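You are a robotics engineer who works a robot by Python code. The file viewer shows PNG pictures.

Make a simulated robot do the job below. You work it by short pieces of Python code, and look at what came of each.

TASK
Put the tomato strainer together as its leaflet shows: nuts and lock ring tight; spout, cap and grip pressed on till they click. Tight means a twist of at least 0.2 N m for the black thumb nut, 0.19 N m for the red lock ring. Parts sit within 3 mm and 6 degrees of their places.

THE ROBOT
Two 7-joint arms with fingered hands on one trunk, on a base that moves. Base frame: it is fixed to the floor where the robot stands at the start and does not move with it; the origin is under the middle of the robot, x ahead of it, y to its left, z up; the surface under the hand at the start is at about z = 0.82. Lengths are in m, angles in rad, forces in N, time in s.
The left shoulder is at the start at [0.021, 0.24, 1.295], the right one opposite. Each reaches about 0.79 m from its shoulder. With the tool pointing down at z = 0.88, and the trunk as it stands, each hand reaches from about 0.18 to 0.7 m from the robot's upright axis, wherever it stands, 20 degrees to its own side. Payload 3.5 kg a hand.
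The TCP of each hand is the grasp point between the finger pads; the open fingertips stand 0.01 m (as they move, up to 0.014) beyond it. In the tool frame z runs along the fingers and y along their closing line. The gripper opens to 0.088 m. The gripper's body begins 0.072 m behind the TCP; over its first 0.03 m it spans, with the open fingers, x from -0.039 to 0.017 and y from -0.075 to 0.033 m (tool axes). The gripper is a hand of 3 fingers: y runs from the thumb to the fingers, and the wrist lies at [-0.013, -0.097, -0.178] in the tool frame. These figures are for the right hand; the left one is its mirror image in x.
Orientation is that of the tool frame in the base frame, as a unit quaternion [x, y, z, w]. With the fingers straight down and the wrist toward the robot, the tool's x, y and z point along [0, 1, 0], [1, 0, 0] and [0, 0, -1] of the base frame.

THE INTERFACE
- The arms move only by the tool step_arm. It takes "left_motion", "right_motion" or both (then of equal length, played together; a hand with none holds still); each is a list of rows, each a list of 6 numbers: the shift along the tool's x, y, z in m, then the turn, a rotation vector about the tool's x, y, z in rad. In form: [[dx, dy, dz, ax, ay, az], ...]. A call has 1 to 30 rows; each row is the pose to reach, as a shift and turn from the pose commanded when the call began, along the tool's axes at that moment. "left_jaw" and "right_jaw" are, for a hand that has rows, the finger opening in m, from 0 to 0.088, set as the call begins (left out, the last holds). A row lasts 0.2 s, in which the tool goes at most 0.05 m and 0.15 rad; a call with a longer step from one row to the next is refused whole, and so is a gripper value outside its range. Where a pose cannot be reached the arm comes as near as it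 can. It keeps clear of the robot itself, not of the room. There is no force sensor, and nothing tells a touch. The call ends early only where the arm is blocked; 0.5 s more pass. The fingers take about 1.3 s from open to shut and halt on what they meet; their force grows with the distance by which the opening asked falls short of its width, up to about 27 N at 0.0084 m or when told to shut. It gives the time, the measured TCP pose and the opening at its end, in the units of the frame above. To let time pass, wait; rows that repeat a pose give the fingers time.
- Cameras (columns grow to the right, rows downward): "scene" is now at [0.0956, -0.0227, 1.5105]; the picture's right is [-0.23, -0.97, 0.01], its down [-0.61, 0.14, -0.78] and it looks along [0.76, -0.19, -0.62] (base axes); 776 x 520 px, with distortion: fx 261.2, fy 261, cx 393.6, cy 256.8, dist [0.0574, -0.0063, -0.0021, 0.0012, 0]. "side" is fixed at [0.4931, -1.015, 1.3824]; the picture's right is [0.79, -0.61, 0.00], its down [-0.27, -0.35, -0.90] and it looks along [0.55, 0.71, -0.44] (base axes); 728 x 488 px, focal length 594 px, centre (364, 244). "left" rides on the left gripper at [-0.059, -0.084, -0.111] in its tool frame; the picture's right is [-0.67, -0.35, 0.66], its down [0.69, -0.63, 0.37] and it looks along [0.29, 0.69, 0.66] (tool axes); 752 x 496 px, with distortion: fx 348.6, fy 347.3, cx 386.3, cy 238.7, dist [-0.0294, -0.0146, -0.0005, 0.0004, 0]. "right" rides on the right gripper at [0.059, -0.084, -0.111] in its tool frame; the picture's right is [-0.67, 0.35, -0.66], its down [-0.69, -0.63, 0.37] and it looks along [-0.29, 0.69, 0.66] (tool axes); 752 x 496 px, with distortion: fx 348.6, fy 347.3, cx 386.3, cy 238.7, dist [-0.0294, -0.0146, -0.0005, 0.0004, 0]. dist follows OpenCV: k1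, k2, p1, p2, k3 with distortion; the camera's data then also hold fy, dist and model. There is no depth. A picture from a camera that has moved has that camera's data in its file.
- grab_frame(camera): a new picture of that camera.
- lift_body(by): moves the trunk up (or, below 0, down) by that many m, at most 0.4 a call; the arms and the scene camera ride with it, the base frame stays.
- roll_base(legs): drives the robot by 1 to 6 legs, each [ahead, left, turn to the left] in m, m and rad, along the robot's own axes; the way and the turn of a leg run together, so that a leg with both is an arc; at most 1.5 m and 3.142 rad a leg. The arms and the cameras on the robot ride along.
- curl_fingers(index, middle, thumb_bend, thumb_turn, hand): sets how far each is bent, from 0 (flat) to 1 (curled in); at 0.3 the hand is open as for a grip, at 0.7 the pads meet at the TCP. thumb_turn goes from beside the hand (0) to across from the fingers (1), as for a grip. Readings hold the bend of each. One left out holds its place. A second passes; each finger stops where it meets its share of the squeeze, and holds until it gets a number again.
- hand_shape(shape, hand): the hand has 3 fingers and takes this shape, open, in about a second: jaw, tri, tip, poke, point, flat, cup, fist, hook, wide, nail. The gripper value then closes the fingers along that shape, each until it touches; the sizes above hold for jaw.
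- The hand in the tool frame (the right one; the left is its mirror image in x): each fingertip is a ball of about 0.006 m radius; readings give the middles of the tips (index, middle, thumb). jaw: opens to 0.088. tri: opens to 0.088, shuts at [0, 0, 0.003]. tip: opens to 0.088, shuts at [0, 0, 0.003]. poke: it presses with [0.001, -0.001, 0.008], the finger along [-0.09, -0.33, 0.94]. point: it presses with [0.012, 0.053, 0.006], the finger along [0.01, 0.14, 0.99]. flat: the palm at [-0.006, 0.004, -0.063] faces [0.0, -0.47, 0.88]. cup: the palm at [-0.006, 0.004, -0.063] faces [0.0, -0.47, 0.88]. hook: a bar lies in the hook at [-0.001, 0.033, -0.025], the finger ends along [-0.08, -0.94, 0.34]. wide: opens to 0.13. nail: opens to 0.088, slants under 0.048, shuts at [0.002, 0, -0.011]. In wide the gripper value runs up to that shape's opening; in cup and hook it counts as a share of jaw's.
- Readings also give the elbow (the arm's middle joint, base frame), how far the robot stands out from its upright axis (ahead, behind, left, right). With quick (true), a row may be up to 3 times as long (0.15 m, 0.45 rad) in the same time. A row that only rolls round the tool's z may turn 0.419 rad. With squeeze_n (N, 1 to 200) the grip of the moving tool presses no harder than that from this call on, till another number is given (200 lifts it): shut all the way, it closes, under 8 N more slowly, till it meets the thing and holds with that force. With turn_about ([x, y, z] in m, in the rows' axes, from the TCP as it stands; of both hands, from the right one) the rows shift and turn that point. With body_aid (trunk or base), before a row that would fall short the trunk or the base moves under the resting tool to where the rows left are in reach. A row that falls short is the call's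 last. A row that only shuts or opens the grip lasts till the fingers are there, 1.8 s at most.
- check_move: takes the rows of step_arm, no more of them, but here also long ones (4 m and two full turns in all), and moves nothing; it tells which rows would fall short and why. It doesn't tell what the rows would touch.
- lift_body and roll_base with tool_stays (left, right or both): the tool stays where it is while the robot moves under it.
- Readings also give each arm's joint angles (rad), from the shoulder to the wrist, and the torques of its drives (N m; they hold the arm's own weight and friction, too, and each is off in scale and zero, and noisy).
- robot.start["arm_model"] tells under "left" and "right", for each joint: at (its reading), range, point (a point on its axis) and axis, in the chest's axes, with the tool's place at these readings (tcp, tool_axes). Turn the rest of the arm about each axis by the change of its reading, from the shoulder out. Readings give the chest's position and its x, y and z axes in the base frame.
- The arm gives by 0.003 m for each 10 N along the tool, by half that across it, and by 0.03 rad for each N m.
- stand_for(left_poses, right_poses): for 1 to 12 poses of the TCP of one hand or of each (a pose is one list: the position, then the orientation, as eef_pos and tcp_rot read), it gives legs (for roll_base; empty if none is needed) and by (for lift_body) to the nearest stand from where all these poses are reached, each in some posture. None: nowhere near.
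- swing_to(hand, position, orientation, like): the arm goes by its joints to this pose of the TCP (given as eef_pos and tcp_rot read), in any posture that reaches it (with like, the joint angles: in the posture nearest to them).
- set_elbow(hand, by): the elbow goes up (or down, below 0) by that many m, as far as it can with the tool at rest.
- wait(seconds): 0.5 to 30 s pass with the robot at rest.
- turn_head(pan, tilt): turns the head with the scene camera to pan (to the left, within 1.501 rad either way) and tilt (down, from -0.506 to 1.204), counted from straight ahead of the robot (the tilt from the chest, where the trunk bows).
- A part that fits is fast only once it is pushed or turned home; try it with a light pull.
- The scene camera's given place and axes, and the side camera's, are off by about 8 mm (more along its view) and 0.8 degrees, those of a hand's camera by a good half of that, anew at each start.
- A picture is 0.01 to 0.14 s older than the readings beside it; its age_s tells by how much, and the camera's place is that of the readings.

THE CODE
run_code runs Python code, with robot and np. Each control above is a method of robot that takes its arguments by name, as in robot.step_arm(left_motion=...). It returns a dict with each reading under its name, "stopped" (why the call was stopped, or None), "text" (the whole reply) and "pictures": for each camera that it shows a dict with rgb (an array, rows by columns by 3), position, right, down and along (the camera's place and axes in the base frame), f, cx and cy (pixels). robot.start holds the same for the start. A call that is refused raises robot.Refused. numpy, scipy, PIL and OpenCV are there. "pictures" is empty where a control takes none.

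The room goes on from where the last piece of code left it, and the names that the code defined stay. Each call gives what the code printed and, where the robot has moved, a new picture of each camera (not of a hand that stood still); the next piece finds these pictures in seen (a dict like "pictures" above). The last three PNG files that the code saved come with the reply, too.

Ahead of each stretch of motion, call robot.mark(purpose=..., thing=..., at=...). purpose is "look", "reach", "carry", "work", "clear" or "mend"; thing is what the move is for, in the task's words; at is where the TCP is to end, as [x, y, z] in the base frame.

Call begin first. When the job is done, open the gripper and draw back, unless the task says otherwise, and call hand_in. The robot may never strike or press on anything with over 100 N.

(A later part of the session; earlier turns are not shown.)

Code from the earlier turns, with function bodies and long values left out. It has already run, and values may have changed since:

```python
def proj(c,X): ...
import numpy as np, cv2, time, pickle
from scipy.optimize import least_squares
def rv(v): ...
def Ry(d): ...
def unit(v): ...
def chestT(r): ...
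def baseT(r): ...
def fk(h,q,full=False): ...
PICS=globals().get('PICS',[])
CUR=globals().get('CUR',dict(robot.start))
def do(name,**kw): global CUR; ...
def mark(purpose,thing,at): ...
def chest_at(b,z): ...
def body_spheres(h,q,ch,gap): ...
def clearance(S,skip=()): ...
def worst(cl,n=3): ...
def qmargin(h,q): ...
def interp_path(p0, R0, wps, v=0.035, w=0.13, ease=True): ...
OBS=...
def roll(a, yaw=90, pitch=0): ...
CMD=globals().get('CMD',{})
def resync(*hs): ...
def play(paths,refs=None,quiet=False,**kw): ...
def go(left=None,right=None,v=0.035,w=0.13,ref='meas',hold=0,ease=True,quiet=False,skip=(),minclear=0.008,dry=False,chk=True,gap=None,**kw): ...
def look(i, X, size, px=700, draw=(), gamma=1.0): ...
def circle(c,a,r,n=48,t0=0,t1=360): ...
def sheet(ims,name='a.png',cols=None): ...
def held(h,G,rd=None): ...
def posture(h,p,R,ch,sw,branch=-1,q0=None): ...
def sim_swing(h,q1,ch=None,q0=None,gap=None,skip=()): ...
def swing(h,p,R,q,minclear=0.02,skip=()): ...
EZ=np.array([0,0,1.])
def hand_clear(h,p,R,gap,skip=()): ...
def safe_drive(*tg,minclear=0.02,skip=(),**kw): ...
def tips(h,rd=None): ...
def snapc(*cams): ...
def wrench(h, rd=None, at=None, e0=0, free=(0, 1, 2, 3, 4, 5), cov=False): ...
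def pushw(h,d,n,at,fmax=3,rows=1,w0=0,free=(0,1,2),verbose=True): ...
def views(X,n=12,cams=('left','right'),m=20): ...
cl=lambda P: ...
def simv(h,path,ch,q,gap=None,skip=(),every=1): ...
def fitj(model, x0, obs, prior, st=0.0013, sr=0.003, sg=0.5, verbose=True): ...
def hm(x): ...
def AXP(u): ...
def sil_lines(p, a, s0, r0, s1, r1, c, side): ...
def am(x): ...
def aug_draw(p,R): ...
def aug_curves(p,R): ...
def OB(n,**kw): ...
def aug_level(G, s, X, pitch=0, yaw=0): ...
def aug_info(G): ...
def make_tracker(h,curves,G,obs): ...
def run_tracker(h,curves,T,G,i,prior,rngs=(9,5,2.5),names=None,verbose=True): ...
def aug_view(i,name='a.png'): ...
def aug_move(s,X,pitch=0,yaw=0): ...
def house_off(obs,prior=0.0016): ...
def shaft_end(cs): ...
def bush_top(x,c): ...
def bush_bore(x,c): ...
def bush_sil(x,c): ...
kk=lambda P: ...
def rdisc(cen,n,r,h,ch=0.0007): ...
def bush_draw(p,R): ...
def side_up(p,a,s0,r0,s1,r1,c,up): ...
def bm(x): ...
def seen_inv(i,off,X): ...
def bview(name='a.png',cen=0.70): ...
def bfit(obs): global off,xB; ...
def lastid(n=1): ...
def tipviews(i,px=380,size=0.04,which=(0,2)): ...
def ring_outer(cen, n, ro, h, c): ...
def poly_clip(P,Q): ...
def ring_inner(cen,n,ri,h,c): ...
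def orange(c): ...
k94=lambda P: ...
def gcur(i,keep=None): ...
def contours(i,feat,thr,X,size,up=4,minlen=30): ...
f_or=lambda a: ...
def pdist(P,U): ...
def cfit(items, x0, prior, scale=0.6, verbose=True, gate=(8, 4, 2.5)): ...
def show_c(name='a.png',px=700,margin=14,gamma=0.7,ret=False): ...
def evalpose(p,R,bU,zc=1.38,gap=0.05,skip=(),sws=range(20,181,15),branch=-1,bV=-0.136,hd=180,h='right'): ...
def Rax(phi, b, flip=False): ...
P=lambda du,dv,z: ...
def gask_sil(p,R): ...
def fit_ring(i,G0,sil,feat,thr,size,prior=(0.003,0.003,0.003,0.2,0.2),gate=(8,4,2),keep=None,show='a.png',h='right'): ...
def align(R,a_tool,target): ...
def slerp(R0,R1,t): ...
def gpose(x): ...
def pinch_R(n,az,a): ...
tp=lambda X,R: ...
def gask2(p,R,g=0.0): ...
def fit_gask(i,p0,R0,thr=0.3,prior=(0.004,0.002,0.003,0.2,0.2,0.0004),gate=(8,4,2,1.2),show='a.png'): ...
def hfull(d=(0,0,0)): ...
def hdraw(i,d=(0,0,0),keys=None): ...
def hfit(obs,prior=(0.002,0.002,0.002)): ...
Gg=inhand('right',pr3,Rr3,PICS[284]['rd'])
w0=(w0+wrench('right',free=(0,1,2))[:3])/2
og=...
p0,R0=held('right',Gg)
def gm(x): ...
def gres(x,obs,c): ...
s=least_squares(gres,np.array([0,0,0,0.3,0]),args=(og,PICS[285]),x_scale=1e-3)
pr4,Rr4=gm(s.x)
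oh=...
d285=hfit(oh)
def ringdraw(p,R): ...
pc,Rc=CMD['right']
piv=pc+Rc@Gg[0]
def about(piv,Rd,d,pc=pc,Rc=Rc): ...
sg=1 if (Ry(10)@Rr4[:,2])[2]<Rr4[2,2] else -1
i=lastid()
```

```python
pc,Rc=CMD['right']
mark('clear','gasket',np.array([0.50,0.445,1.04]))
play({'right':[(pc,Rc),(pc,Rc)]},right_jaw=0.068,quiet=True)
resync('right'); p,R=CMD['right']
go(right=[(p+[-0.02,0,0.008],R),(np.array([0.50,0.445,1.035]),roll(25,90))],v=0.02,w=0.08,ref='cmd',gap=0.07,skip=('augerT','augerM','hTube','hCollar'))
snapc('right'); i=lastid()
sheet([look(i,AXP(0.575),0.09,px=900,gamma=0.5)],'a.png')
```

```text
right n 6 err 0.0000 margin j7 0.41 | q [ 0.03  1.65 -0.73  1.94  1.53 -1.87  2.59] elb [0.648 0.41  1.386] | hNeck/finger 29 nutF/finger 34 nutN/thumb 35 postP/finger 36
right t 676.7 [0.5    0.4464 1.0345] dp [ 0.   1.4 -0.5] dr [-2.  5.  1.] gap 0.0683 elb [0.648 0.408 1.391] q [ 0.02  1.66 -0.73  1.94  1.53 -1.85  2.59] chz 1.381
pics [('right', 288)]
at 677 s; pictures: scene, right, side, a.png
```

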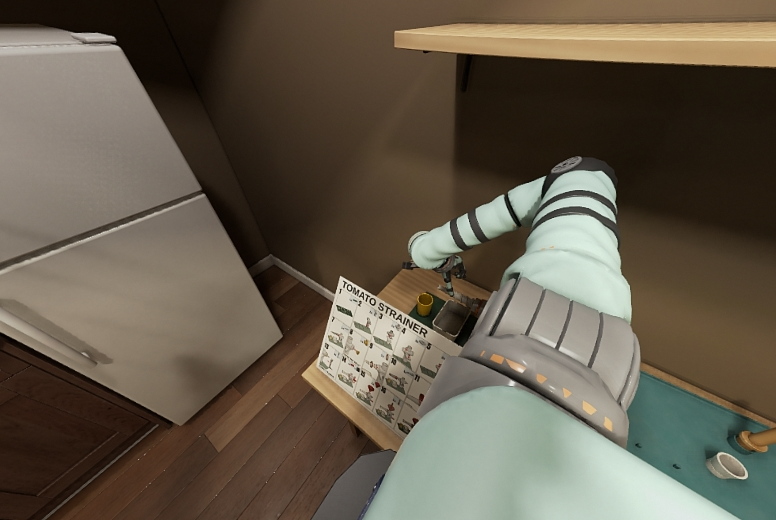

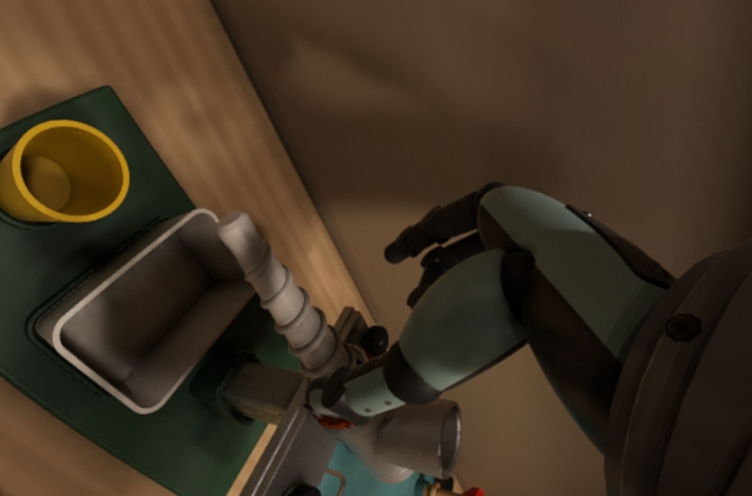

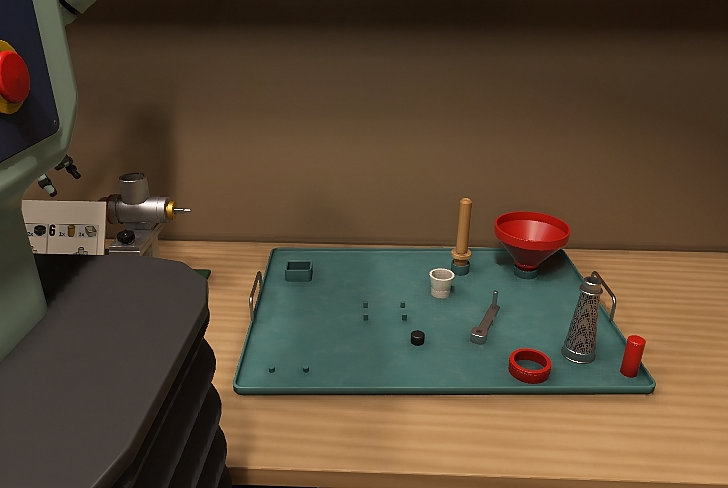

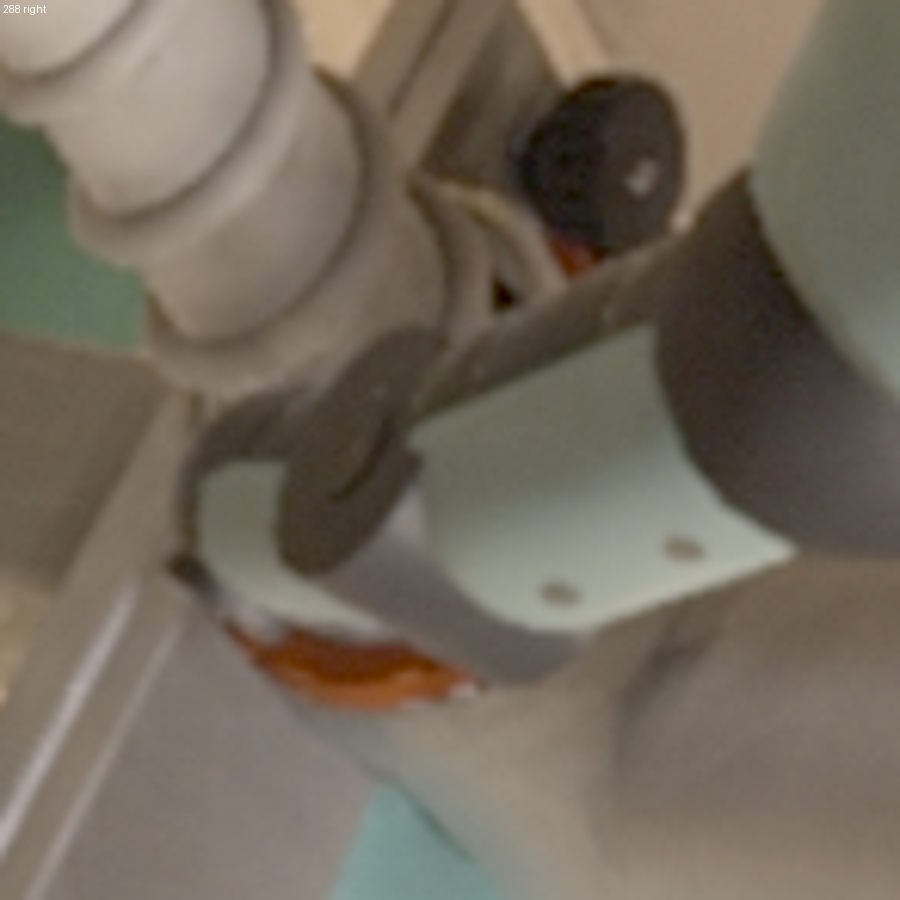

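```python
snapc('side'); isd=lastid()
S0=np.array([1.3334,0.2931,0.89])
print(views(S0+[0,0,0.06]))
sheet([look(isd,AXP(0.585),0.1,px=630,gamma=0.6),look(isd,S0,0.16,px=630,gamma=0.7),look(270,S0+[0,0,0.04],0.16,px=630,gamma=0.6),look(87,S0,0.16,px=630,gamma=0.6),look(215,S0,0.17,px=630,gamma=0.6),look(102,S0,0.17,px=630,gamma=0.6)],'a.png',cols=3)
```

```text
pics [('side', 289)]
[(2099, 93, 'r', 7, 115), (2032, 94, 'r', 17, 114), (1335, 87, 'r', 51, 116), (401, 13, 'r', 9, 23), (372, 212, 'r', 2, -15), (343, 3, 'r', 13, 10)]
[93, 94, 87, 13, 212, 3]
at 677 s; pictures: a.png
```

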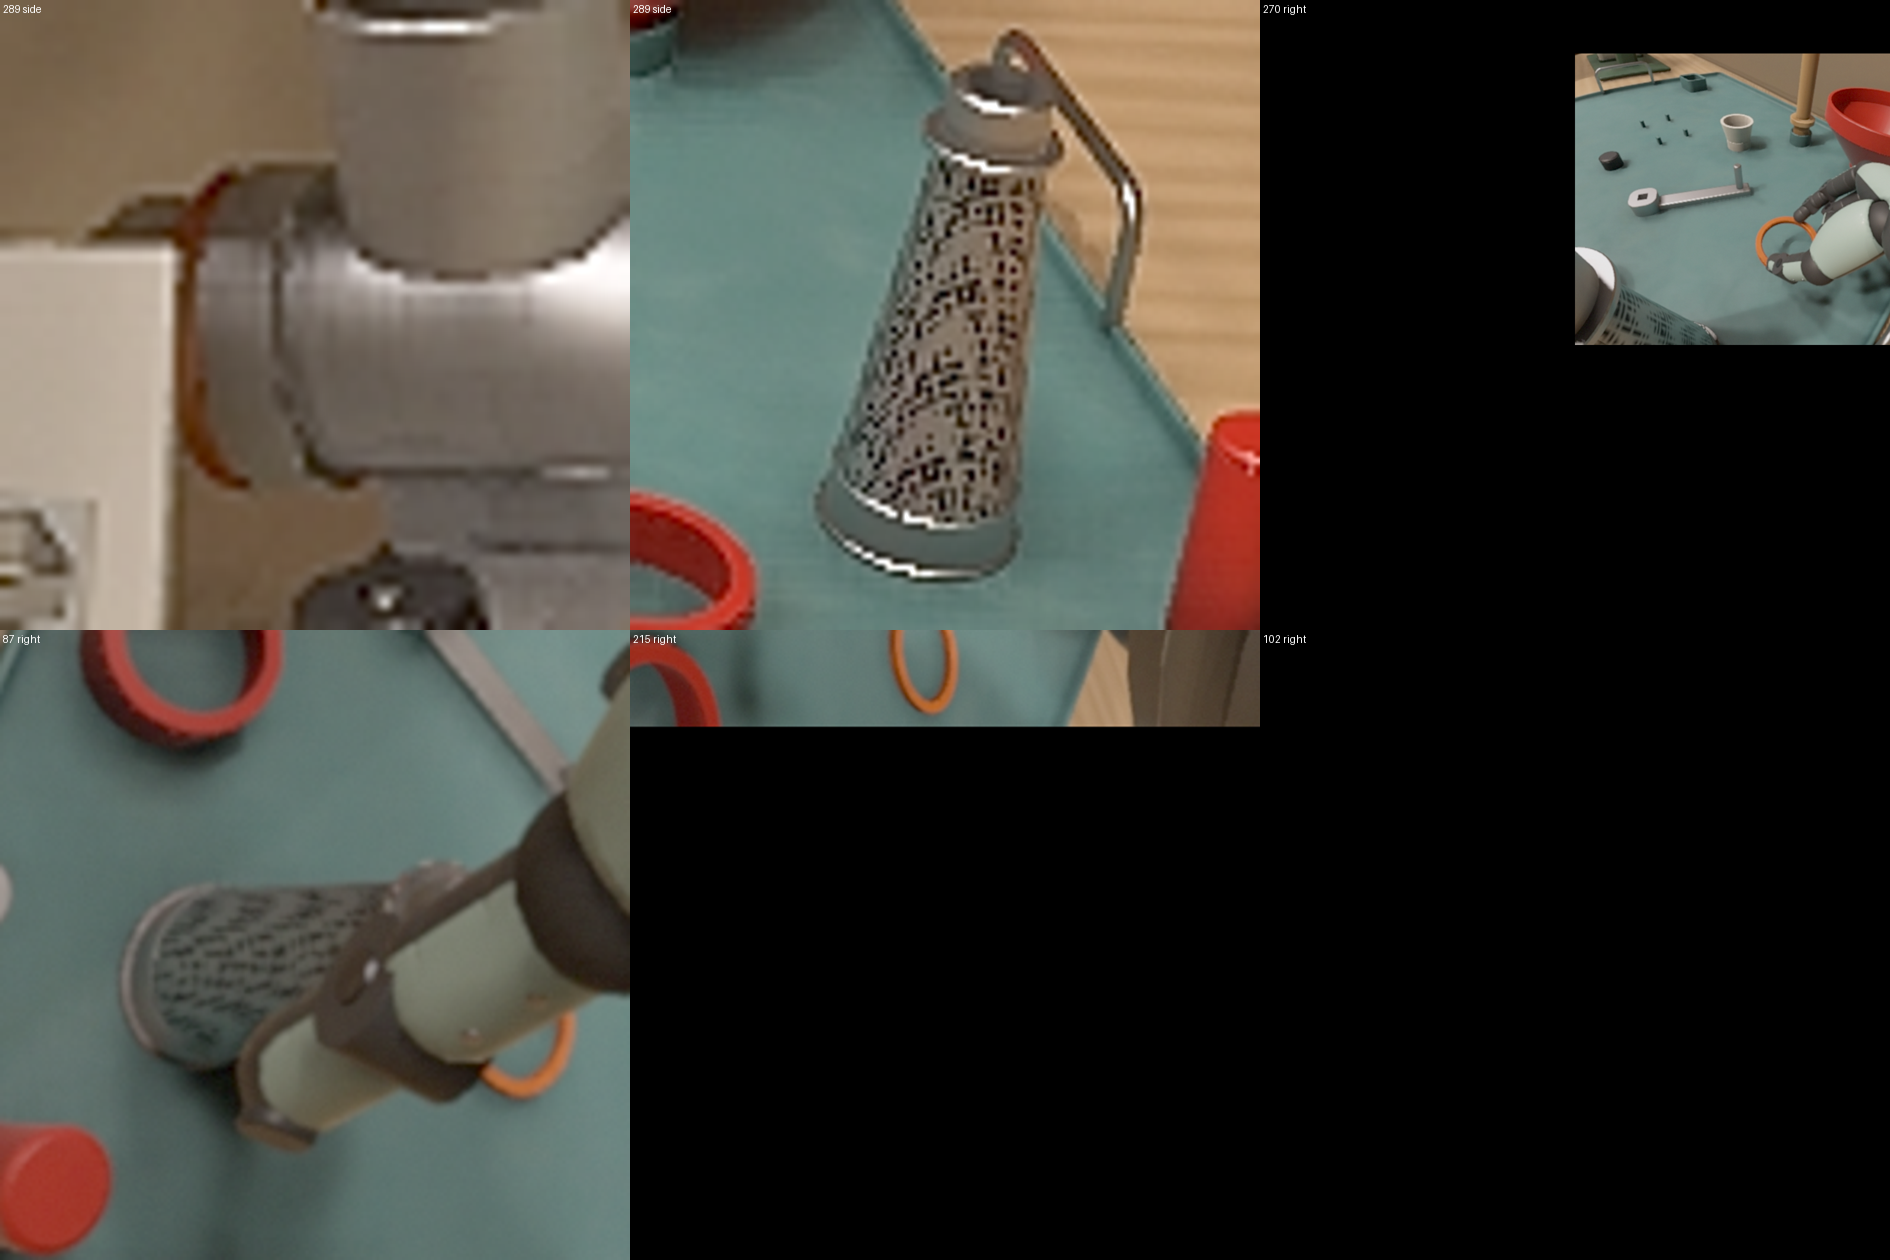

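```python
sheet([look(isd,S0,0.15,px=950,gamma=0.7),look(87,S0-[0,0,0.03],0.11,px=950,gamma=0.6)],'a.png')
```

```text
at 677 s; pictures: a.png
```

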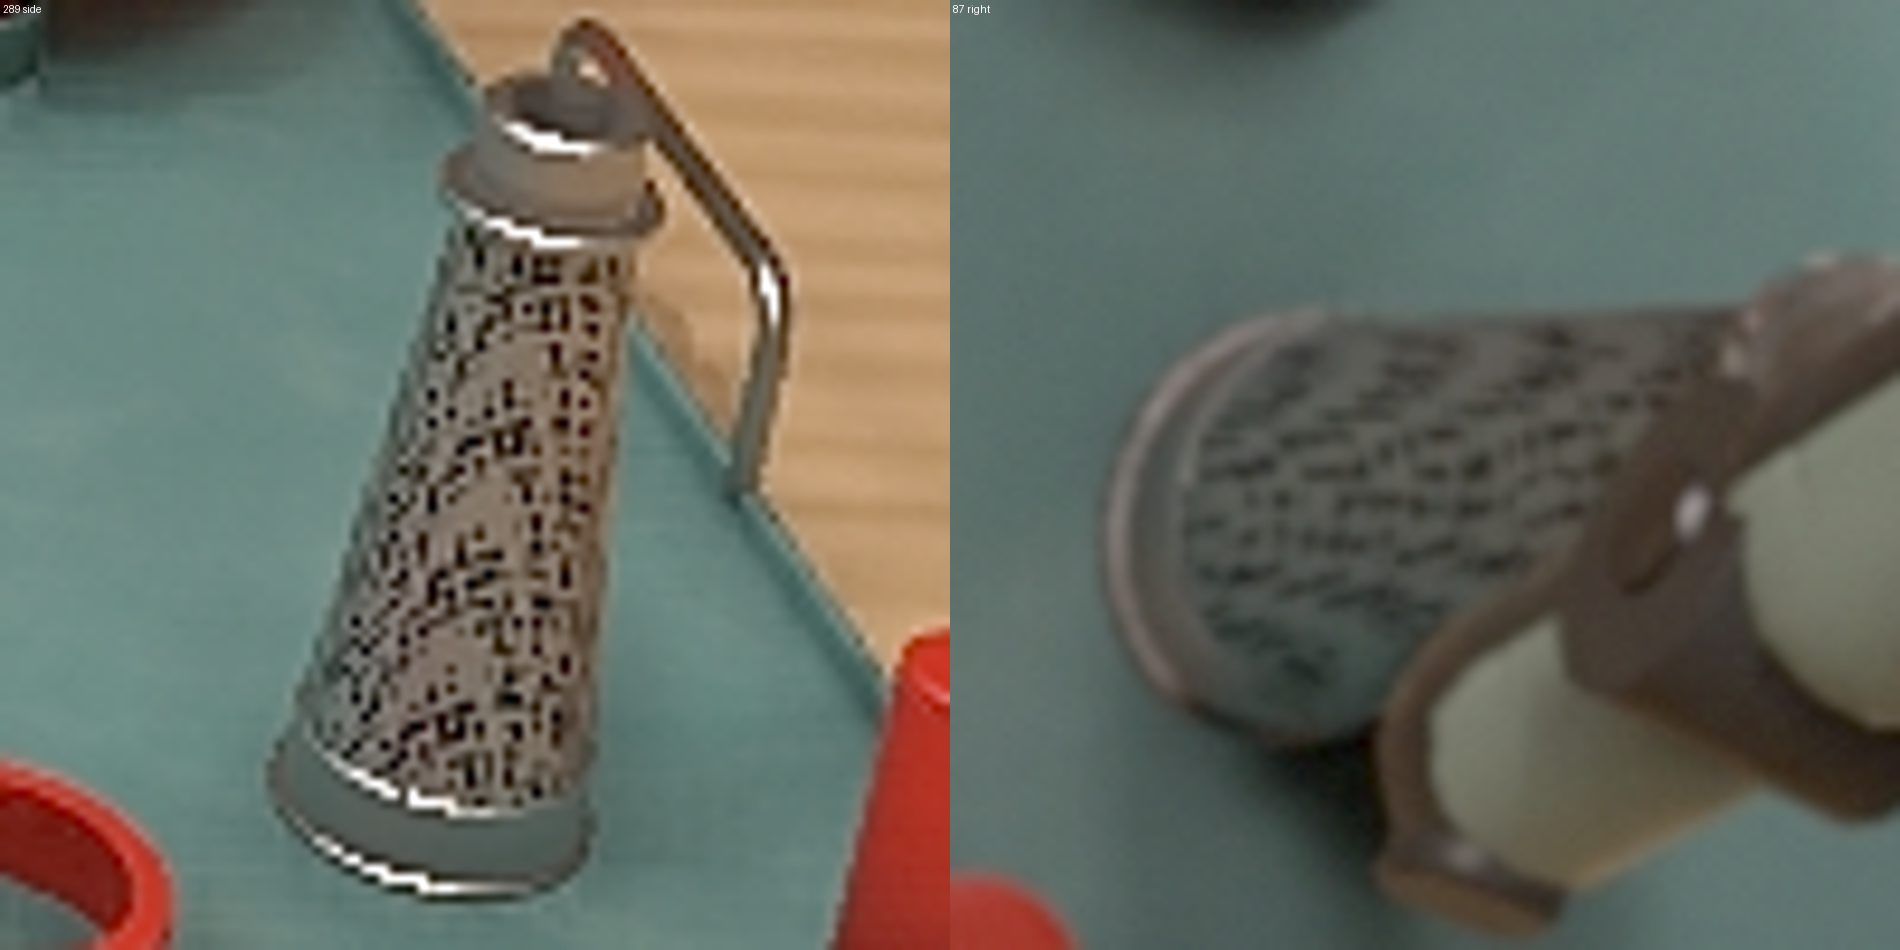

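```python
def scr_curves(p,a,x):
    # p: centre of the wide face, a: axis toward the tip; x: rf,rb,hb,rc1,hbead,rbead,htip,rtip
    rf,rb,hb,rc1,hd,rd,ht,rt=x; C=lambda s,r:cl(circle(p+a*s,a,r,60))
    return dict(f0=C(0,rf),f1=C(0.002,rf),b1=C(hb,rb),bd=C(hd,rd),tp=C(ht,rt),
       c1=lambda c:sil_lines(p,a,hb,rb-0.0006,hd-0.002,rc1,c,1),c2=lambda c:sil_lines(p,a,hb,rb-0.0006,hd-0.002,rc1,c,-1),
       t1=lambda c:sil_lines(p,a,hd,rt,ht,rt,c,1),t2=lambda c:sil_lines(p,a,hd,rt,ht,rt,c,-1))
xs0=np.array([0.025,0.0232,0.013,0.0135,0.116,0.0165,0.131,0.0128])
M=scr_curves(np.array([1.3334,0.2931,0.8262]),EZ,xs0)
for k in('c1','c2'): print(k,proj(PICS[isd],M[k](PICS[isd]))[5],proj(PICS[87],M[k](PICS[87]))[5])
ob=OB('a',f0=[(268,785),(310,845),(400,888),(480,898),(560,880),(591,845),(1102,540),(1130,415),(1135,655),(1200,345),(1290,743)],
 b1=[(325,755),(400,797),(480,813),(1185,470),(1215,385)],bd=[(442,175),(480,217),(560,243),(640,234),(665,205)],tp=[(484,100),(520,75),(650,125),(560,150),(505,125),(620,150)],
 cA=[(300,705),(375,470),(450,235),(1400,318),(1700,310)],cB=[(596,720),(615,490),(636,265)],tA=[(476,140)],tB=[(645,165)])
def mscr(x):
    M=scr_curves(np.array([x[0],x[1],0.8262]),EZ,x[2:])
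    sw=lambda k1,k2,left:(lambda c:(M[k1](c) if ((proj(c,M[k1](c))[5,0 if c['cam']=='side' else 1]<proj(c,M[k2](c))[5,0 if c['cam']=='side' else 1])==left) else M[k2](c)))
    M['cA']=sw('c1','c2',True); M['cB']=sw('c1','c2',False); M['tA']=sw('t1','t2',True); M['tB']=sw('t1','t2',False); return M
xs,off=fitj(mscr,np.r_[1.3334,0.2931,xs0],ob,[0.004,0.004]+[0.003]*8)
print(xs.round(4))
```

```text
c1 [595.8932 324.7514] [315.0443 406.0923]
c2 [570.0484 319.1185] [310.61   359.1744]
fit [1.3352 0.2945 0.0252 0.023  0.0146 0.0122 0.1153 0.0162 0.1289 0.0121] sd [1.41 1.6  0.34 0.37 0.77 0.42 0.77 0.47 0.69 0.31] rms 0.30 max 0.8
{289: [0.2, 0.0, 0.1, 0.5, -0.0, -0.5], 87: [0.1, 0.1, -0.0, -0.5, 1.3, -0.1]}
[1.3352 0.2945 0.0252 0.023  0.0146 0.0122 0.1153 0.0162 0.1289 0.0121]
at 677 s; pictures: none, as the robot has not moved
```

```python
SC=np.array([1.3345,0.294,0.8262]); xS=xs[2:].copy()
ps=SC+[0,0,0.08]
for a in (55,70,85):
  for yaw in (-60,-30,0,20,40,70,90,110,130,150,180):
    R=roll(-a,yaw); row=''
    hc=hand_clear('right',ps,R,0.06,skip=('screen','screenB'))
    if min(v[0] for v in hc.values())<0.004: print(a,yaw,'hand',worst(hc,2)); continue
    for bU in (1.05,1.15,1.25,1.35,1.43):
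        r=evalpose(ps,R,bU,sws=range(30,151,24),gap=0.06,skip=('screen','screenB'))
        row+=' | %5.2f %3s %-5s'%(r[0],r[1],str(r[2])[:5])
    print(a,'%4d'%yaw,row, worst(hc,2))
```

```text
55  -60  |  0.33  78 j2    |  0.52 150 j1    |  0.80 126 j1    |  0.58 126 j5    |  0.47 102 j5    grip/finger 32 tray/finger 64
55  -30  |  0.14 102 j1    |  0.36 150 j1    |  0.69 150 j4    |  0.83 126 j4    |  0.68 126 j5    grip/finger 25 tray/finger 64
55    0  |  0.02 -54 j3    |  0.05 129 j1    |  0.27 102 j1    |  0.68 126 j4    |  0.64 126 j3    grip/finger 22 ring/thumb 61
55   20  |  0.02 -48 j3    |  0.02 -45 j3    |  0.09 150 j1    |  0.44 126 j6    |  0.51 126 j3    grip/finger 25 ring/thumb 58
55   40  |  0.02 -48 j3    |  0.02 -45 j3    |  0.02 -45 j3    |  0.19 150 j1    |  0.48  30 j1    grip/finger 34 ring/thumb 58
55   70  |  0.02 -54 j3    |  0.02 -81 j6    |  0.02 -87 j6    |  0.05 126 j1    |  0.30 150 j1    grip/thumb 43 handleR/finger 53
55   90  |  0.05 -117 str   |  0.02 -81 j6    |  0.02 -87 j6    |  0.02 120 j5    |  0.19 150 j1    grip/thumb 36 handleR/finger 49
55  110  | -9.00 None None  |  0.34  30 j3    |  0.18  30 j2    |  0.09  78 j2    |  0.18 150 j1    grip/thumb 32 handleR/finger 55
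55  130  | -9.00 None None  |  0.31  54 str   |  0.34  78 j2    |  0.32  78 j2    |  0.35  78 j1    grip/thumb 30 handleR/palm 61
55  150  | -9.00 None None  |  0.10  66 str   |  0.46  54 j2    |  0.39  54 j2    |  0.44  54 j2    grip/thumb 28 handleR/palm 57
55  180  | -9.00 None None  |  0.02  66 str   |  0.35  78 j5    |  0.48  54 j6    |  0.60  54 j5    grip/thumb 36 ring/finger 55
70  -60  |  0.35  78 j2    |  0.70 150 j1    |  0.62 126 j6    |  0.41 126 j5    |  0.22 102 j6    grip/finger 30 ring/finger 60
70  -30  |  0.15 126 j1    |  0.24 102 j6    |  0.74 150 ring  |  0.68 126 j5    |  0.51 126 j5    grip/finger 23 ring/palm 59
70    0  |  0.03 126 j2    |  0.12 150 j1    |  0.33 102 j1    |  0.59 126 j3    |  0.56 126 j3    grip/finger 14 ring/thumb 61
70   20  |  0.02 -42 j3    |  0.02 -36 j3    |  0.08 150 j2    |  0.24 126 j3    |  0.40 126 j3    grip/finger 14 ring/thumb 59
70   40  |  0.03 129 j1    |  0.02 -39 j3    |  0.06 150 j1    |  0.05 150 j2    |  0.51  30 j6    grip/finger 19 ring/thumb 59
70   70  | -0.17 -141 str   |  0.05 126 j1    |  0.06 126 j1    |  0.14 126 j1    |  0.27 150 j1    grip/palm 25 handleR/finger 45
70   90  | -9.00 None None  |  0.22  30 j3    |  0.15  30 j2    |  0.11 126 j1    |  0.23 150 j1    grip/thumb 25 handleR/finger 39
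70  110  | -9.00 None None  | -0.08 -150 str   |  0.29  30 j2    |  0.13  30 j2    |  0.26 150 j1    grip/thumb 25 handleR/finger 37
70  130  | -9.00 None None  | -9.00 None None  |  0.38  54 j5    |  0.32  78 j5    |  0.37  78 j5    grip/thumb 28 handleR/palm 38
70  150  | -9.00 None None  | -9.00 None None  |  0.21 150 str   |  0.43  54 j5    |  0.51  54 j5    grip/thumb 28 handleR/palm 30
70  180  | -9.00 None None  | -9.00 None None  | -0.07 174 str   |  0.27 150 j5    |  0.37 150 j5    handleR/wrist 32 hopperA/wrist 35
85  -60  |  0.42 150 cap   |  0.41 150 cap   |  0.40 150 cap   |  0.19 126 j5    | -0.06 -63 str   grip/finger 29 ring/palm 31
85  -30  |  0.28 126 j1    |  0.23  78 j2    |  0.42 150 tray  |  0.42 126 tray  |  0.30 126 j5    grip/finger 21 ring/palm 29
85 0 hand grip/finger 3 table/wrist 41
85 20 hand grip/finger 2 table/wrist 41
85 40 hand grip/finger 2 table/wrist 41
85 70 hand grip/palm 3 handleR/finger 39
85   90  | -9.00 None None  | -9.00 None None  |  0.25  30 j2    |  0.22 150 j1    |  0.34 150 j1    grip/thumb 11 handleR/finger 30
85  110  | -9.00 None None  | -9.00 None None  |  0.23  30 str   |  0.28 150 j1    |  0.38 150 j1    grip/thumb 15 handleR/finger 20
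85  130  | -9.00 None None  | -9.00 None None  | -9.00 None None  |  0.40 150 j1    |  0.49 150 table handleR/palm 14 grip/thumb 24
85 150 hand handleR/palm 1 grip/thumb 29
85 180 hand handleR/wrist -14 hopperA/wrist 28
at 677 s; pictures: none, as the robot has not moved
```

```python
for a,yaw,bU in ((70,-40,1.22),(70,-40,1.28),(75,-45,1.22),(75,-45,1.28),(70,-55,1.2)):
    R=roll(-a,yaw); ch=chest_at(np.array([bU,-0.136,180]),1.38)
    for sw in (100,115,130,145):
        q,e=posture('right',ps,R,ch,sw,-1); m=qmargin('right',q)
        print(a,yaw,bU,sw,'e %.3f'%e,q.round(2),'j%d %.2f'%(m.argmin()+1,m.min()),worst(clearance(body_spheres('right',q,ch,0.06),('screen','screenB')),3))
```

```text
70 -40 1.22 100 e 0.000 [-0.45  0.79 -0.64  1.59  2.05 -2.84 -0.27] j6 0.02 grip/finger 25 ring/palm 59 tray/finger 63
70 -40 1.22 115 e 0.000 [-0.43  0.82 -0.68  1.59  2.01 -2.76 -0.32] j6 0.10 grip/finger 25 ring/palm 59 tray/finger 63
70 -40 1.22 130 e 0.000 [-0.28  0.95 -0.95  1.6   1.94 -2.4  -0.49] j6 0.46 grip/finger 25 ring/palm 59 tray/finger 63
70 -40 1.22 145 e 0.000 [-0.09  1.03 -1.27  1.6   1.94 -2.11 -0.59] j6 0.75 grip/finger 25 ring/palm 59 tray/finger 63
70 -40 1.28 100 e 0.000 [-0.24  0.84 -0.79  1.52  2.24 -2.84 -0.21] j6 0.02 grip/finger 25 ring/palm 59 tray/finger 63
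70 -40 1.28 115 e 0.000 [-0.1   0.94 -1.03  1.53  2.12 -2.47 -0.43] j6 0.39 grip/finger 25 ring/palm 59 tray/finger 63
70 -40 1.28 130 e 0.000 [ 0.09  1.01 -1.35  1.54  2.1  -2.16 -0.58] j6 0.70 grip/finger 25 ring/palm 59 tray/finger 63
70 -40 1.28 145 e 0.000 [ 0.31  1.02 -1.68  1.54  2.12 -1.89 -0.7 ] j5 0.74 grip/finger 25 ring/palm 59 tray/finger 63
75 -45 1.22 100 e 0.000 [-0.39  0.8  -0.68  1.49  2.16 -2.84 -0.2 ] j6 0.02 grip/finger 25 ring/palm 49 tray/finger 63
75 -45 1.22 115 e 0.000 [-0.38  0.81 -0.7   1.49  2.14 -2.8  -0.23] j6 0.07 grip/finger 25 ring/palm 49 tray/finger 63
75 -45 1.22 130 e 0.000 [-0.24  0.93 -0.98  1.49  2.05 -2.42 -0.44] j6 0.44 grip/finger 25 ring/palm 49 tray/finger 63
75 -45 1.22 145 e 0.000 [-0.05  1.   -1.29  1.5   2.05 -2.13 -0.57] j6 0.74 grip/finger 25 ring/palm 49 tray/finger 63
75 -45 1.28 100 e 0.000 [-0.18  0.83 -0.83  1.41  2.34 -2.84 -0.15] j6 0.02 grip/finger 25 ring/palm 49 tray/finger 63
75 -45 1.28 115 e 0.000 [-0.08  0.9  -1.02  1.42  2.23 -2.53 -0.36] j6 0.33 grip/finger 25 ring/palm 49 tray/finger 63
75 -45 1.28 130 e 0.000 [ 0.1   0.97 -1.33  1.42  2.21 -2.22 -0.53] j6 0.64 grip/finger 25 ring/palm 49 tray/finger 63
75 -45 1.28 145 e 0.000 [ 0.29  0.98 -1.65  1.43  2.24 -1.96 -0.67] j5 0.63 grip/finger 25 ring/palm 49 tray/finger 63
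70 -55 1.2 100 e 0.000 [-0.54  0.74 -0.41  1.5   2.12 -2.84 -0.33] j6 0.02 grip/finger 28 ring/palm 59 tray/finger 63
70 -55 1.2 115 e 0.000 [-0.51  0.8  -0.5   1.51  2.05 -2.66 -0.44] j6 0.20 grip/finger 28 ring/palm 59 tray/finger 63
70 -55 1.2 130 e 0.000 [-0.39  0.95 -0.76  1.51  2.01 -2.32 -0.59] j6 0.54 grip/finger 28 ring/palm 59 tray/finger 63
70 -55 1.2 145 e 0.000 [-0.22  1.05 -1.07  1.52  2.03 -2.04 -0.71] j6 0.82 grip/finger 28 ring/palm 59 tray/finger 63
at 677 s; pictures: none, as the robot has not moved
```

```python
OBS['gasket']=('c',AXP(0.573),AXP(0.577),0.025)
Rs=roll(-70,-40); ps=SC+[0,0,0.08]
resync('right'); p,R=CMD['right']; b0=baseT(CUR)
pc1=np.array([0.485,0.445,1.09]); Rc1=slerp(R,Rs,0.12)
q1=simv('right',interp_path(p,R,[(pc1,Rc1)],v=0.03,w=0.12),chestT(CUR),np.array(CUR['right_joint angles']),every=9,gap=0.088)
b1=np.array([1.29,-0.136,180]); ch1=chest_at(b1,1.38)
pA=pc1+[b1[0]-b0[0],b1[1]-b0[1],0]
pre=ps-0.075*Rs[:,2]
wps=[(np.array([1.17,0.33,1.03]),slerp(Rc1,Rs,0.55)),(pre-0.035*Rs[:,2]+[0,0,0.02],slerp(Rc1,Rs,0.95)),(pre,Rs)]
path=interp_path(pA,Rc1,wps,v=0.035,w=0.13); print(len(path))
q2=simv('right',path,ch1,q1,every=2,gap=0.088)
```

```text
0 [0.498 0.446 1.043] e 0.000 [ 0.04  1.66 -0.74  1.95  1.56 -1.91  2.66] m j7 0.34 sw 120 augerM/thumb 46 augerT/thumb 51
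3 [0.485 0.445 1.09 ] e 0.006 [ 0.8   1.76 -1.5   2.04  1.7  -2.01  2.98] m j7 0.02 sw 126 augerM/thumb 80 augerT/thumb 82
19
0 [1.101 0.435 1.087] e 0.015 [ 1.64  1.59 -2.55  2.    1.68 -1.75  2.98] m j3 0.02 sw 144 pusher/finger 140 wall/finger 182
2 [1.116 0.412 1.074] e 0.083 [ 1.61  1.42 -2.55  2.06  1.78 -1.8   2.98] m j3 0.02 sw 147 pusher/finger 161 spout/finger 215
4 [1.131 0.389 1.062] e 0.237 [ 1.69  1.03 -2.55  2.16  1.87 -1.67  2.98] m j3 0.02 sw 150 cap/finger 222 tray/thumb 232
6 [1.146 0.366 1.05 ] e 0.443 [ 1.95 -0.   -2.55  2.49  2.63 -0.33  2.98] m j3 0.02 sw 165 screen/finger 202 table/finger 238
8 [1.161 0.343 1.037] e 0.430 [ 1.87 -0.06 -2.55  2.44  2.84 -0.46  2.98] m j3 0.02 sw 162 screen/finger 195 grip/finger 234
10 [1.182 0.316 1.022] e 0.433 [ 1.79 -0.13 -2.55  2.35  2.84 -0.54  2.98] m j3 0.02 sw 156 screen/finger 186 grip/finger 219
12 [1.21  0.283 1.003] e 0.437 [ 1.68 -0.22 -2.55  2.22  2.84 -0.67  2.98] m j3 0.02 sw 150 screen/finger 178 table/thumb 198
14 [1.238 0.25  0.984] e 0.459 [ 1.52 -0.38 -2.55  1.94  2.84 -1.01  2.98] m j2 0.02 sw 138 table/finger 164 screen/finger 181
16 [1.266 0.218 0.965] e 0.665 [ 1.22 -0.38 -2.55  0.65  2.84 -2.8   2.98] m j2 0.02 sw 144 table/thumb 183 tray/finger 257
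18 [1.289 0.24  0.932] e 0.577 [ 0.66 -0.38 -2.55  0.11  2.84 -2.84  2.98] m j2 0.02 sw -72 table/finger 68 tray/finger 136
at 677 s; pictures: none, as the robot has not moved
```

```python
pc1=np.array([0.49,0.445,1.09]); Rc1=Rax(-25,20)
q1=simv('right',interp_path(p,R,[(pc1,Rc1)],v=0.03,w=0.12),chestT(CUR),np.array(CUR['right_joint angles']),every=9,gap=0.088)
pre=ps-0.07*Rs[:,2]+[0,0,0.01]
for sw in (120,130):
    q2,e=posture('right',pre,Rs,ch1,sw,-1); print(sw,q2.round(2))
    sim_swing('right',q2,ch=ch1,q0=q1,gap=0.088)
    c,C=ch1
    for t in np.linspace(0,1,6):
        pp,RR=fk('right',q1+(q2-q1)*t); print((c+C@pp).round(3),(C@RR)[:,2].round(2))
    q3=simv('right',interp_path(pre,Rs,[(ps,Rs)],v=0.03),ch1,q2,every=2,gap=0.07,skip=('screen','screenB'))
```

```text
0 [0.499 0.446 1.041] e 0.000 [ 0.01  1.7  -0.71  1.93  1.56 -1.77  2.51] m j7 0.49 sw 123 augerM/finger 44 augerT/finger 48
4 [0.49  0.445 1.09 ] e 0.000 [-0.09  1.97 -0.65  1.82  1.97 -1.28  1.87] m j2 0.60 sw 135 augerM/finger 65 augerT/finger 68
120 [ 0.4   0.99 -1.61  1.67  2.31 -2.08 -0.45]
swing right screen/finger 32 screenB/finger 47 ring/finger 68 grip/finger 74 mid [1.2491 0.3198 0.9882]
[1.097 0.44  1.098] [ 0.31 -0.4  -0.86]
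[1.169 0.393 1.039] [ 0.7  -0.43 -0.57]
[1.227 0.342 1.001] [ 0.94 -0.22 -0.25]
[1.267 0.3   0.978] [ 0.98  0.16 -0.06]
[1.288 0.269 0.959] [ 0.83  0.54 -0.12]
[1.292 0.244 0.94 ] [ 0.6   0.72 -0.34]
0 [1.299 0.252 0.934] e 0.000 [ 0.37  1.   -1.6   1.65  2.28 -2.07 -0.49] m j5 0.58 sw 123 grip/finger 66 ring/thumb 81
2 [1.327 0.286 0.912] e 0.000 [ 0.27  1.01 -1.56  1.55  2.16 -2.03 -0.62] m j5 0.70 sw 135 grip/finger 26 ring/palm 65
3 [1.334 0.294 0.906] e 0.000 [ 0.25  1.01 -1.55  1.52  2.13 -2.01 -0.66] m j5 0.73 sw 138 grip/finger 20 ring/palm 59
130 [ 0.55  0.97 -1.82  1.66  2.31 -1.89 -0.57]
swing right screen/finger 43 screenB/finger 49 ring/finger 62 grip/finger 74 mid [1.2467 0.3073 0.9788]
[1.097 0.44  1.098] [ 0.31 -0.4  -0.86]
[1.168 0.389 1.034] [ 0.69 -0.44 -0.58]
[1.224 0.332 0.992] [ 0.94 -0.24 -0.26]
[1.265 0.287 0.969] [ 0.98  0.15 -0.09]
[1.287 0.258 0.953] [ 0.84  0.53 -0.14]
[1.292 0.244 0.94 ] [ 0.6   0.72 -0.34]
0 [1.299 0.252 0.934] e 0.000 [ 0.52  0.98 -1.82  1.64  2.28 -1.88 -0.59] m j5 0.58 sw 132 grip/finger 66 ring/thumb 81
2 [1.327 0.286 0.912] e 0.000 [ 0.42  1.   -1.8   1.55  2.18 -1.83 -0.72] m j5 0.68 sw 144 grip/finger 26 ring/palm 65
3 [1.334 0.294 0.906] e 0.000 [ 0.4   1.   -1.79  1.52  2.16 -1.82 -0.75] m j5 0.70 sw 147 grip/finger 20 ring/palm 59
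at 677 s; pictures: none, as the robot has not moved
```

```python
mark('reach','screen',ps)
go(right=[(pc1,Rc1)],v=0.03,w=0.12,ref='cmd',gap=0.07)
do('hand_shape',shape='jaw',hand='right')
safe_drive(b1)
pre2=ps-0.125*Rs[:,2]+[0,0,0.035]
q2,e=posture('right',pre2,Rs,chestT(CUR),120,-1); print(q2.round(2),pre2)
swing('right',pre2,Rs,q2,minclear=0.045)
print(baseT(CUR))
snapc('right'); i=lastid()
def scr_draw(p,a,c): return [(v(c) if callable(v) else v) for v in scr_curves(p,a,xS).values()]
sheet([look(i,SC+[0,0,0.065],0.16,px=900,gamma=0.6,draw=scr_draw(SC,EZ,PICS[i]))],'a.png')
```

```text
right n 5 err 0.0000 margin j7 0.49 | q [-0.09  1.97 -0.65  1.82  1.97 -1.28  1.87] elb [0.65  0.394 1.481] | augerM/finger 38 augerT/finger 42 hTube/finger 57 gasket/finger 69
right t 678.1 [0.488  0.4464 1.0914] dp [-2.   1.4  1.4] dr [ 3. -4.  2.] gap 0.0683 elb [0.65  0.393 1.482] q [-0.06  1.98 -0.68  1.82  1.98 -1.28  1.86] chz 1.381
drive left wallR/upper 499 fridge/finger 567 table/thumb 629
drive right hNeck/finger 31 hCollar/finger 65 gasket/finger 66
base margin 0.003
base [  1.2828  -0.1303 180.8914]
[ 0.72  0.98 -1.87  1.85  2.41 -1.85 -0.42] [1.259 0.204 0.984]
swing right ring/finger 87 screen/finger 96 tray/finger 104 screenB/finger 105 mid [1.2143 0.2731 0.9923]
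right t 685.8 [1.2593 0.2032 0.9847] dp [ 0.3 -0.8  0.7] dr [-0.  1. -0.] gap 0.0875 elb [1.097 0.325 1.253] q [ 0.71  0.99 -1.86  1.87  2.4  -1.85 -0.41] chz 1.381
[  1.2827  -0.1304 180.8914]
pics [('right', 290)]
at 686 s; pictures: scene, right, left, side, a.png
```

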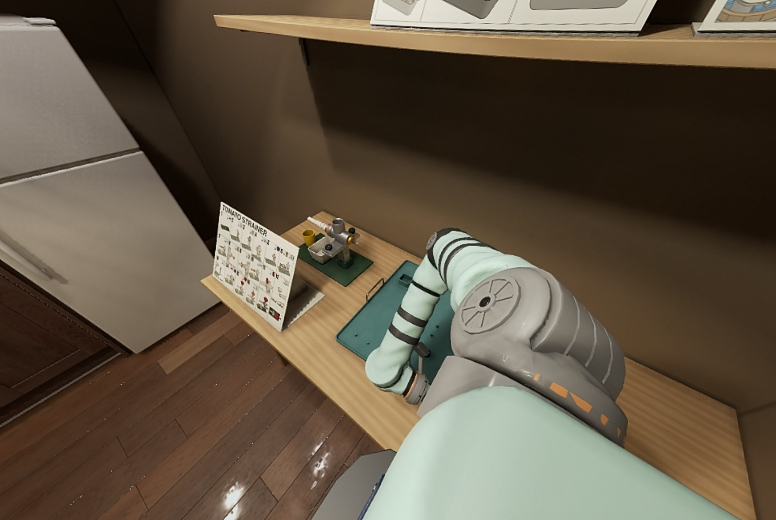

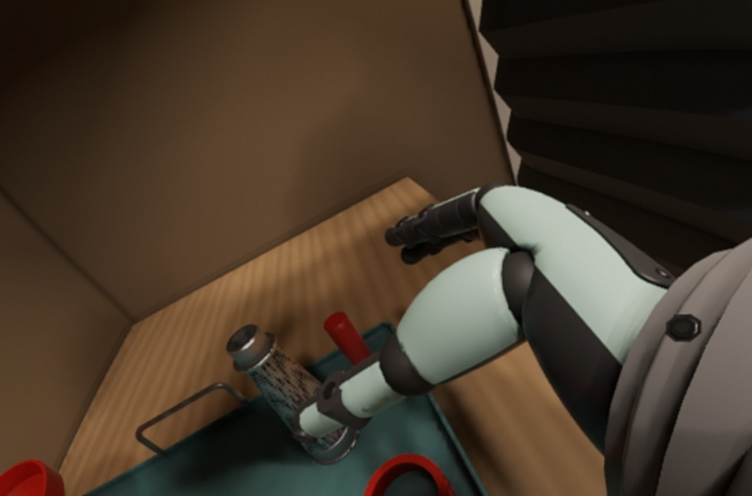

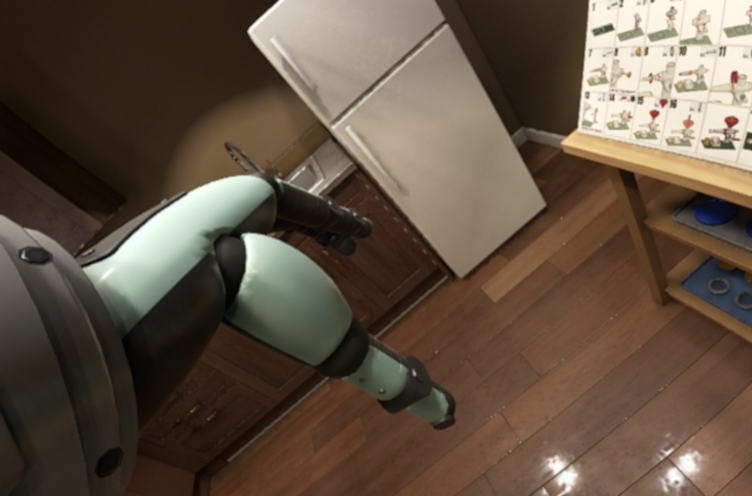

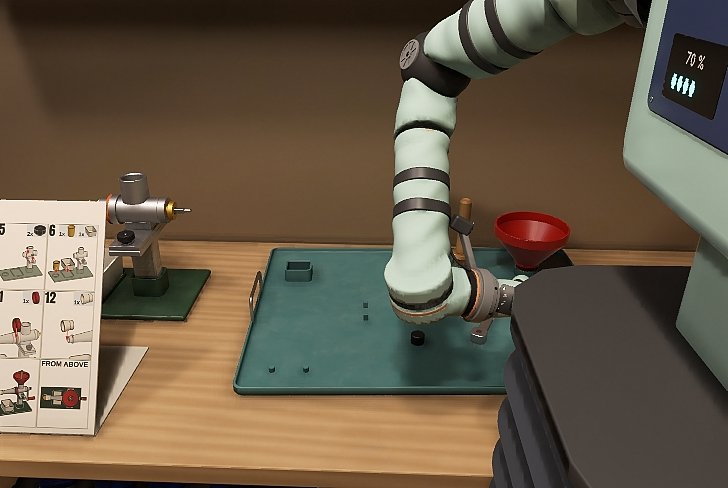

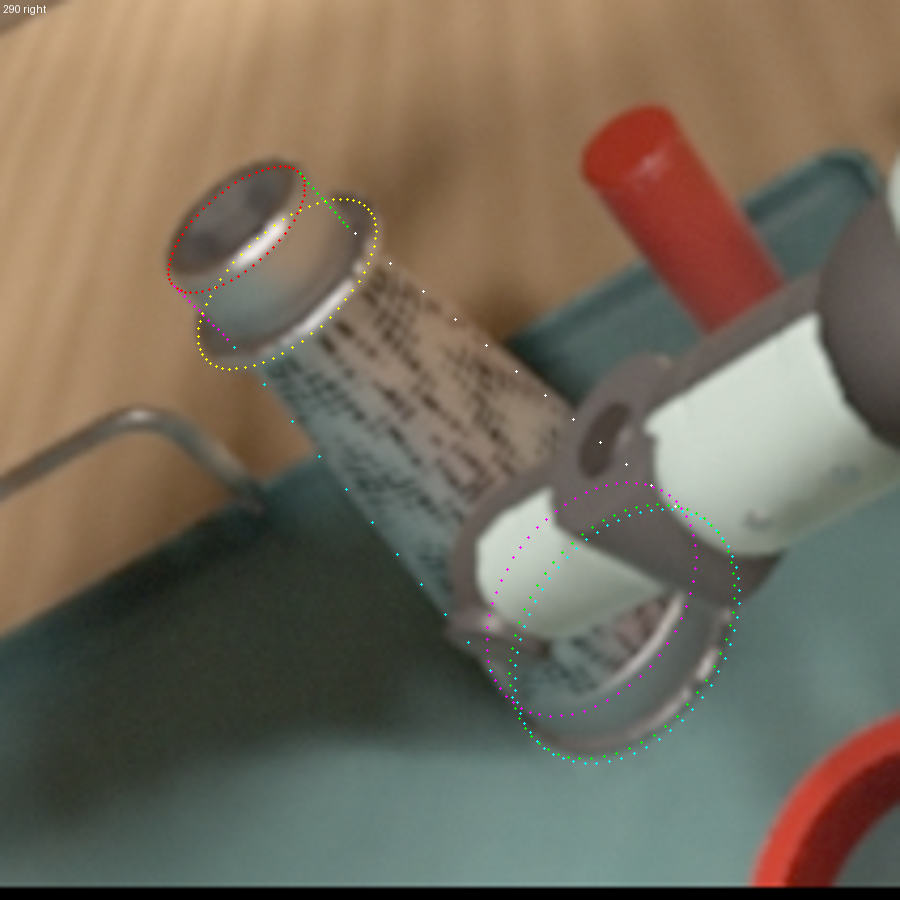

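```python
resync('right')
hd_=unit(Rs[:,2]*[1,1,0])
pg_=ps+[0.0007,0.0007,0]-0.0015*hd_+0.0005*Rs[:,1]
go(right=[(pg_-0.05*Rs[:,2]+[0,0,0.004],Rs),(pg_,Rs)],v=0.022,ref='cmd',right_jaw=0.054,gap=0.06,skip=('screen','screenB'))
snapc('right'); i=lastid()
sheet([look(i,SC+[0,0,0.07],0.15,px=950,gamma=0.55),look(i,SC+[0,0,0.07],0.15,px=950,gamma=0.55,draw=scr_draw(SC,EZ,PICS[i]))],'a.png')
print(tips('right'))
```

```text
right n 8 err 0.0000 margin j5 0.48 | q [ 0.42  1.01 -1.83  1.56  2.12 -1.73 -0.75] elb [1.164 0.342 1.217] | grip/finger 24 ring/palm 59 tray/finger 63 table/finger 70
right t 687.9 [1.3333 0.2907 0.9067] dp [-1.3 -2.6  0.5] dr [-0.  1. -0.] gap 0.0549 elb [1.158 0.342 1.216] q [ 0.42  1.01 -1.83  1.57  2.13 -1.73 -0.74] chz 1.381
pics [('right', 291)]
[[1.3621 0.2737 0.9108]
 [1.3584 0.2695 0.8987]
 [1.3103 0.3137 0.9071]]
at 688 s; pictures: scene, right, side, a.png
```

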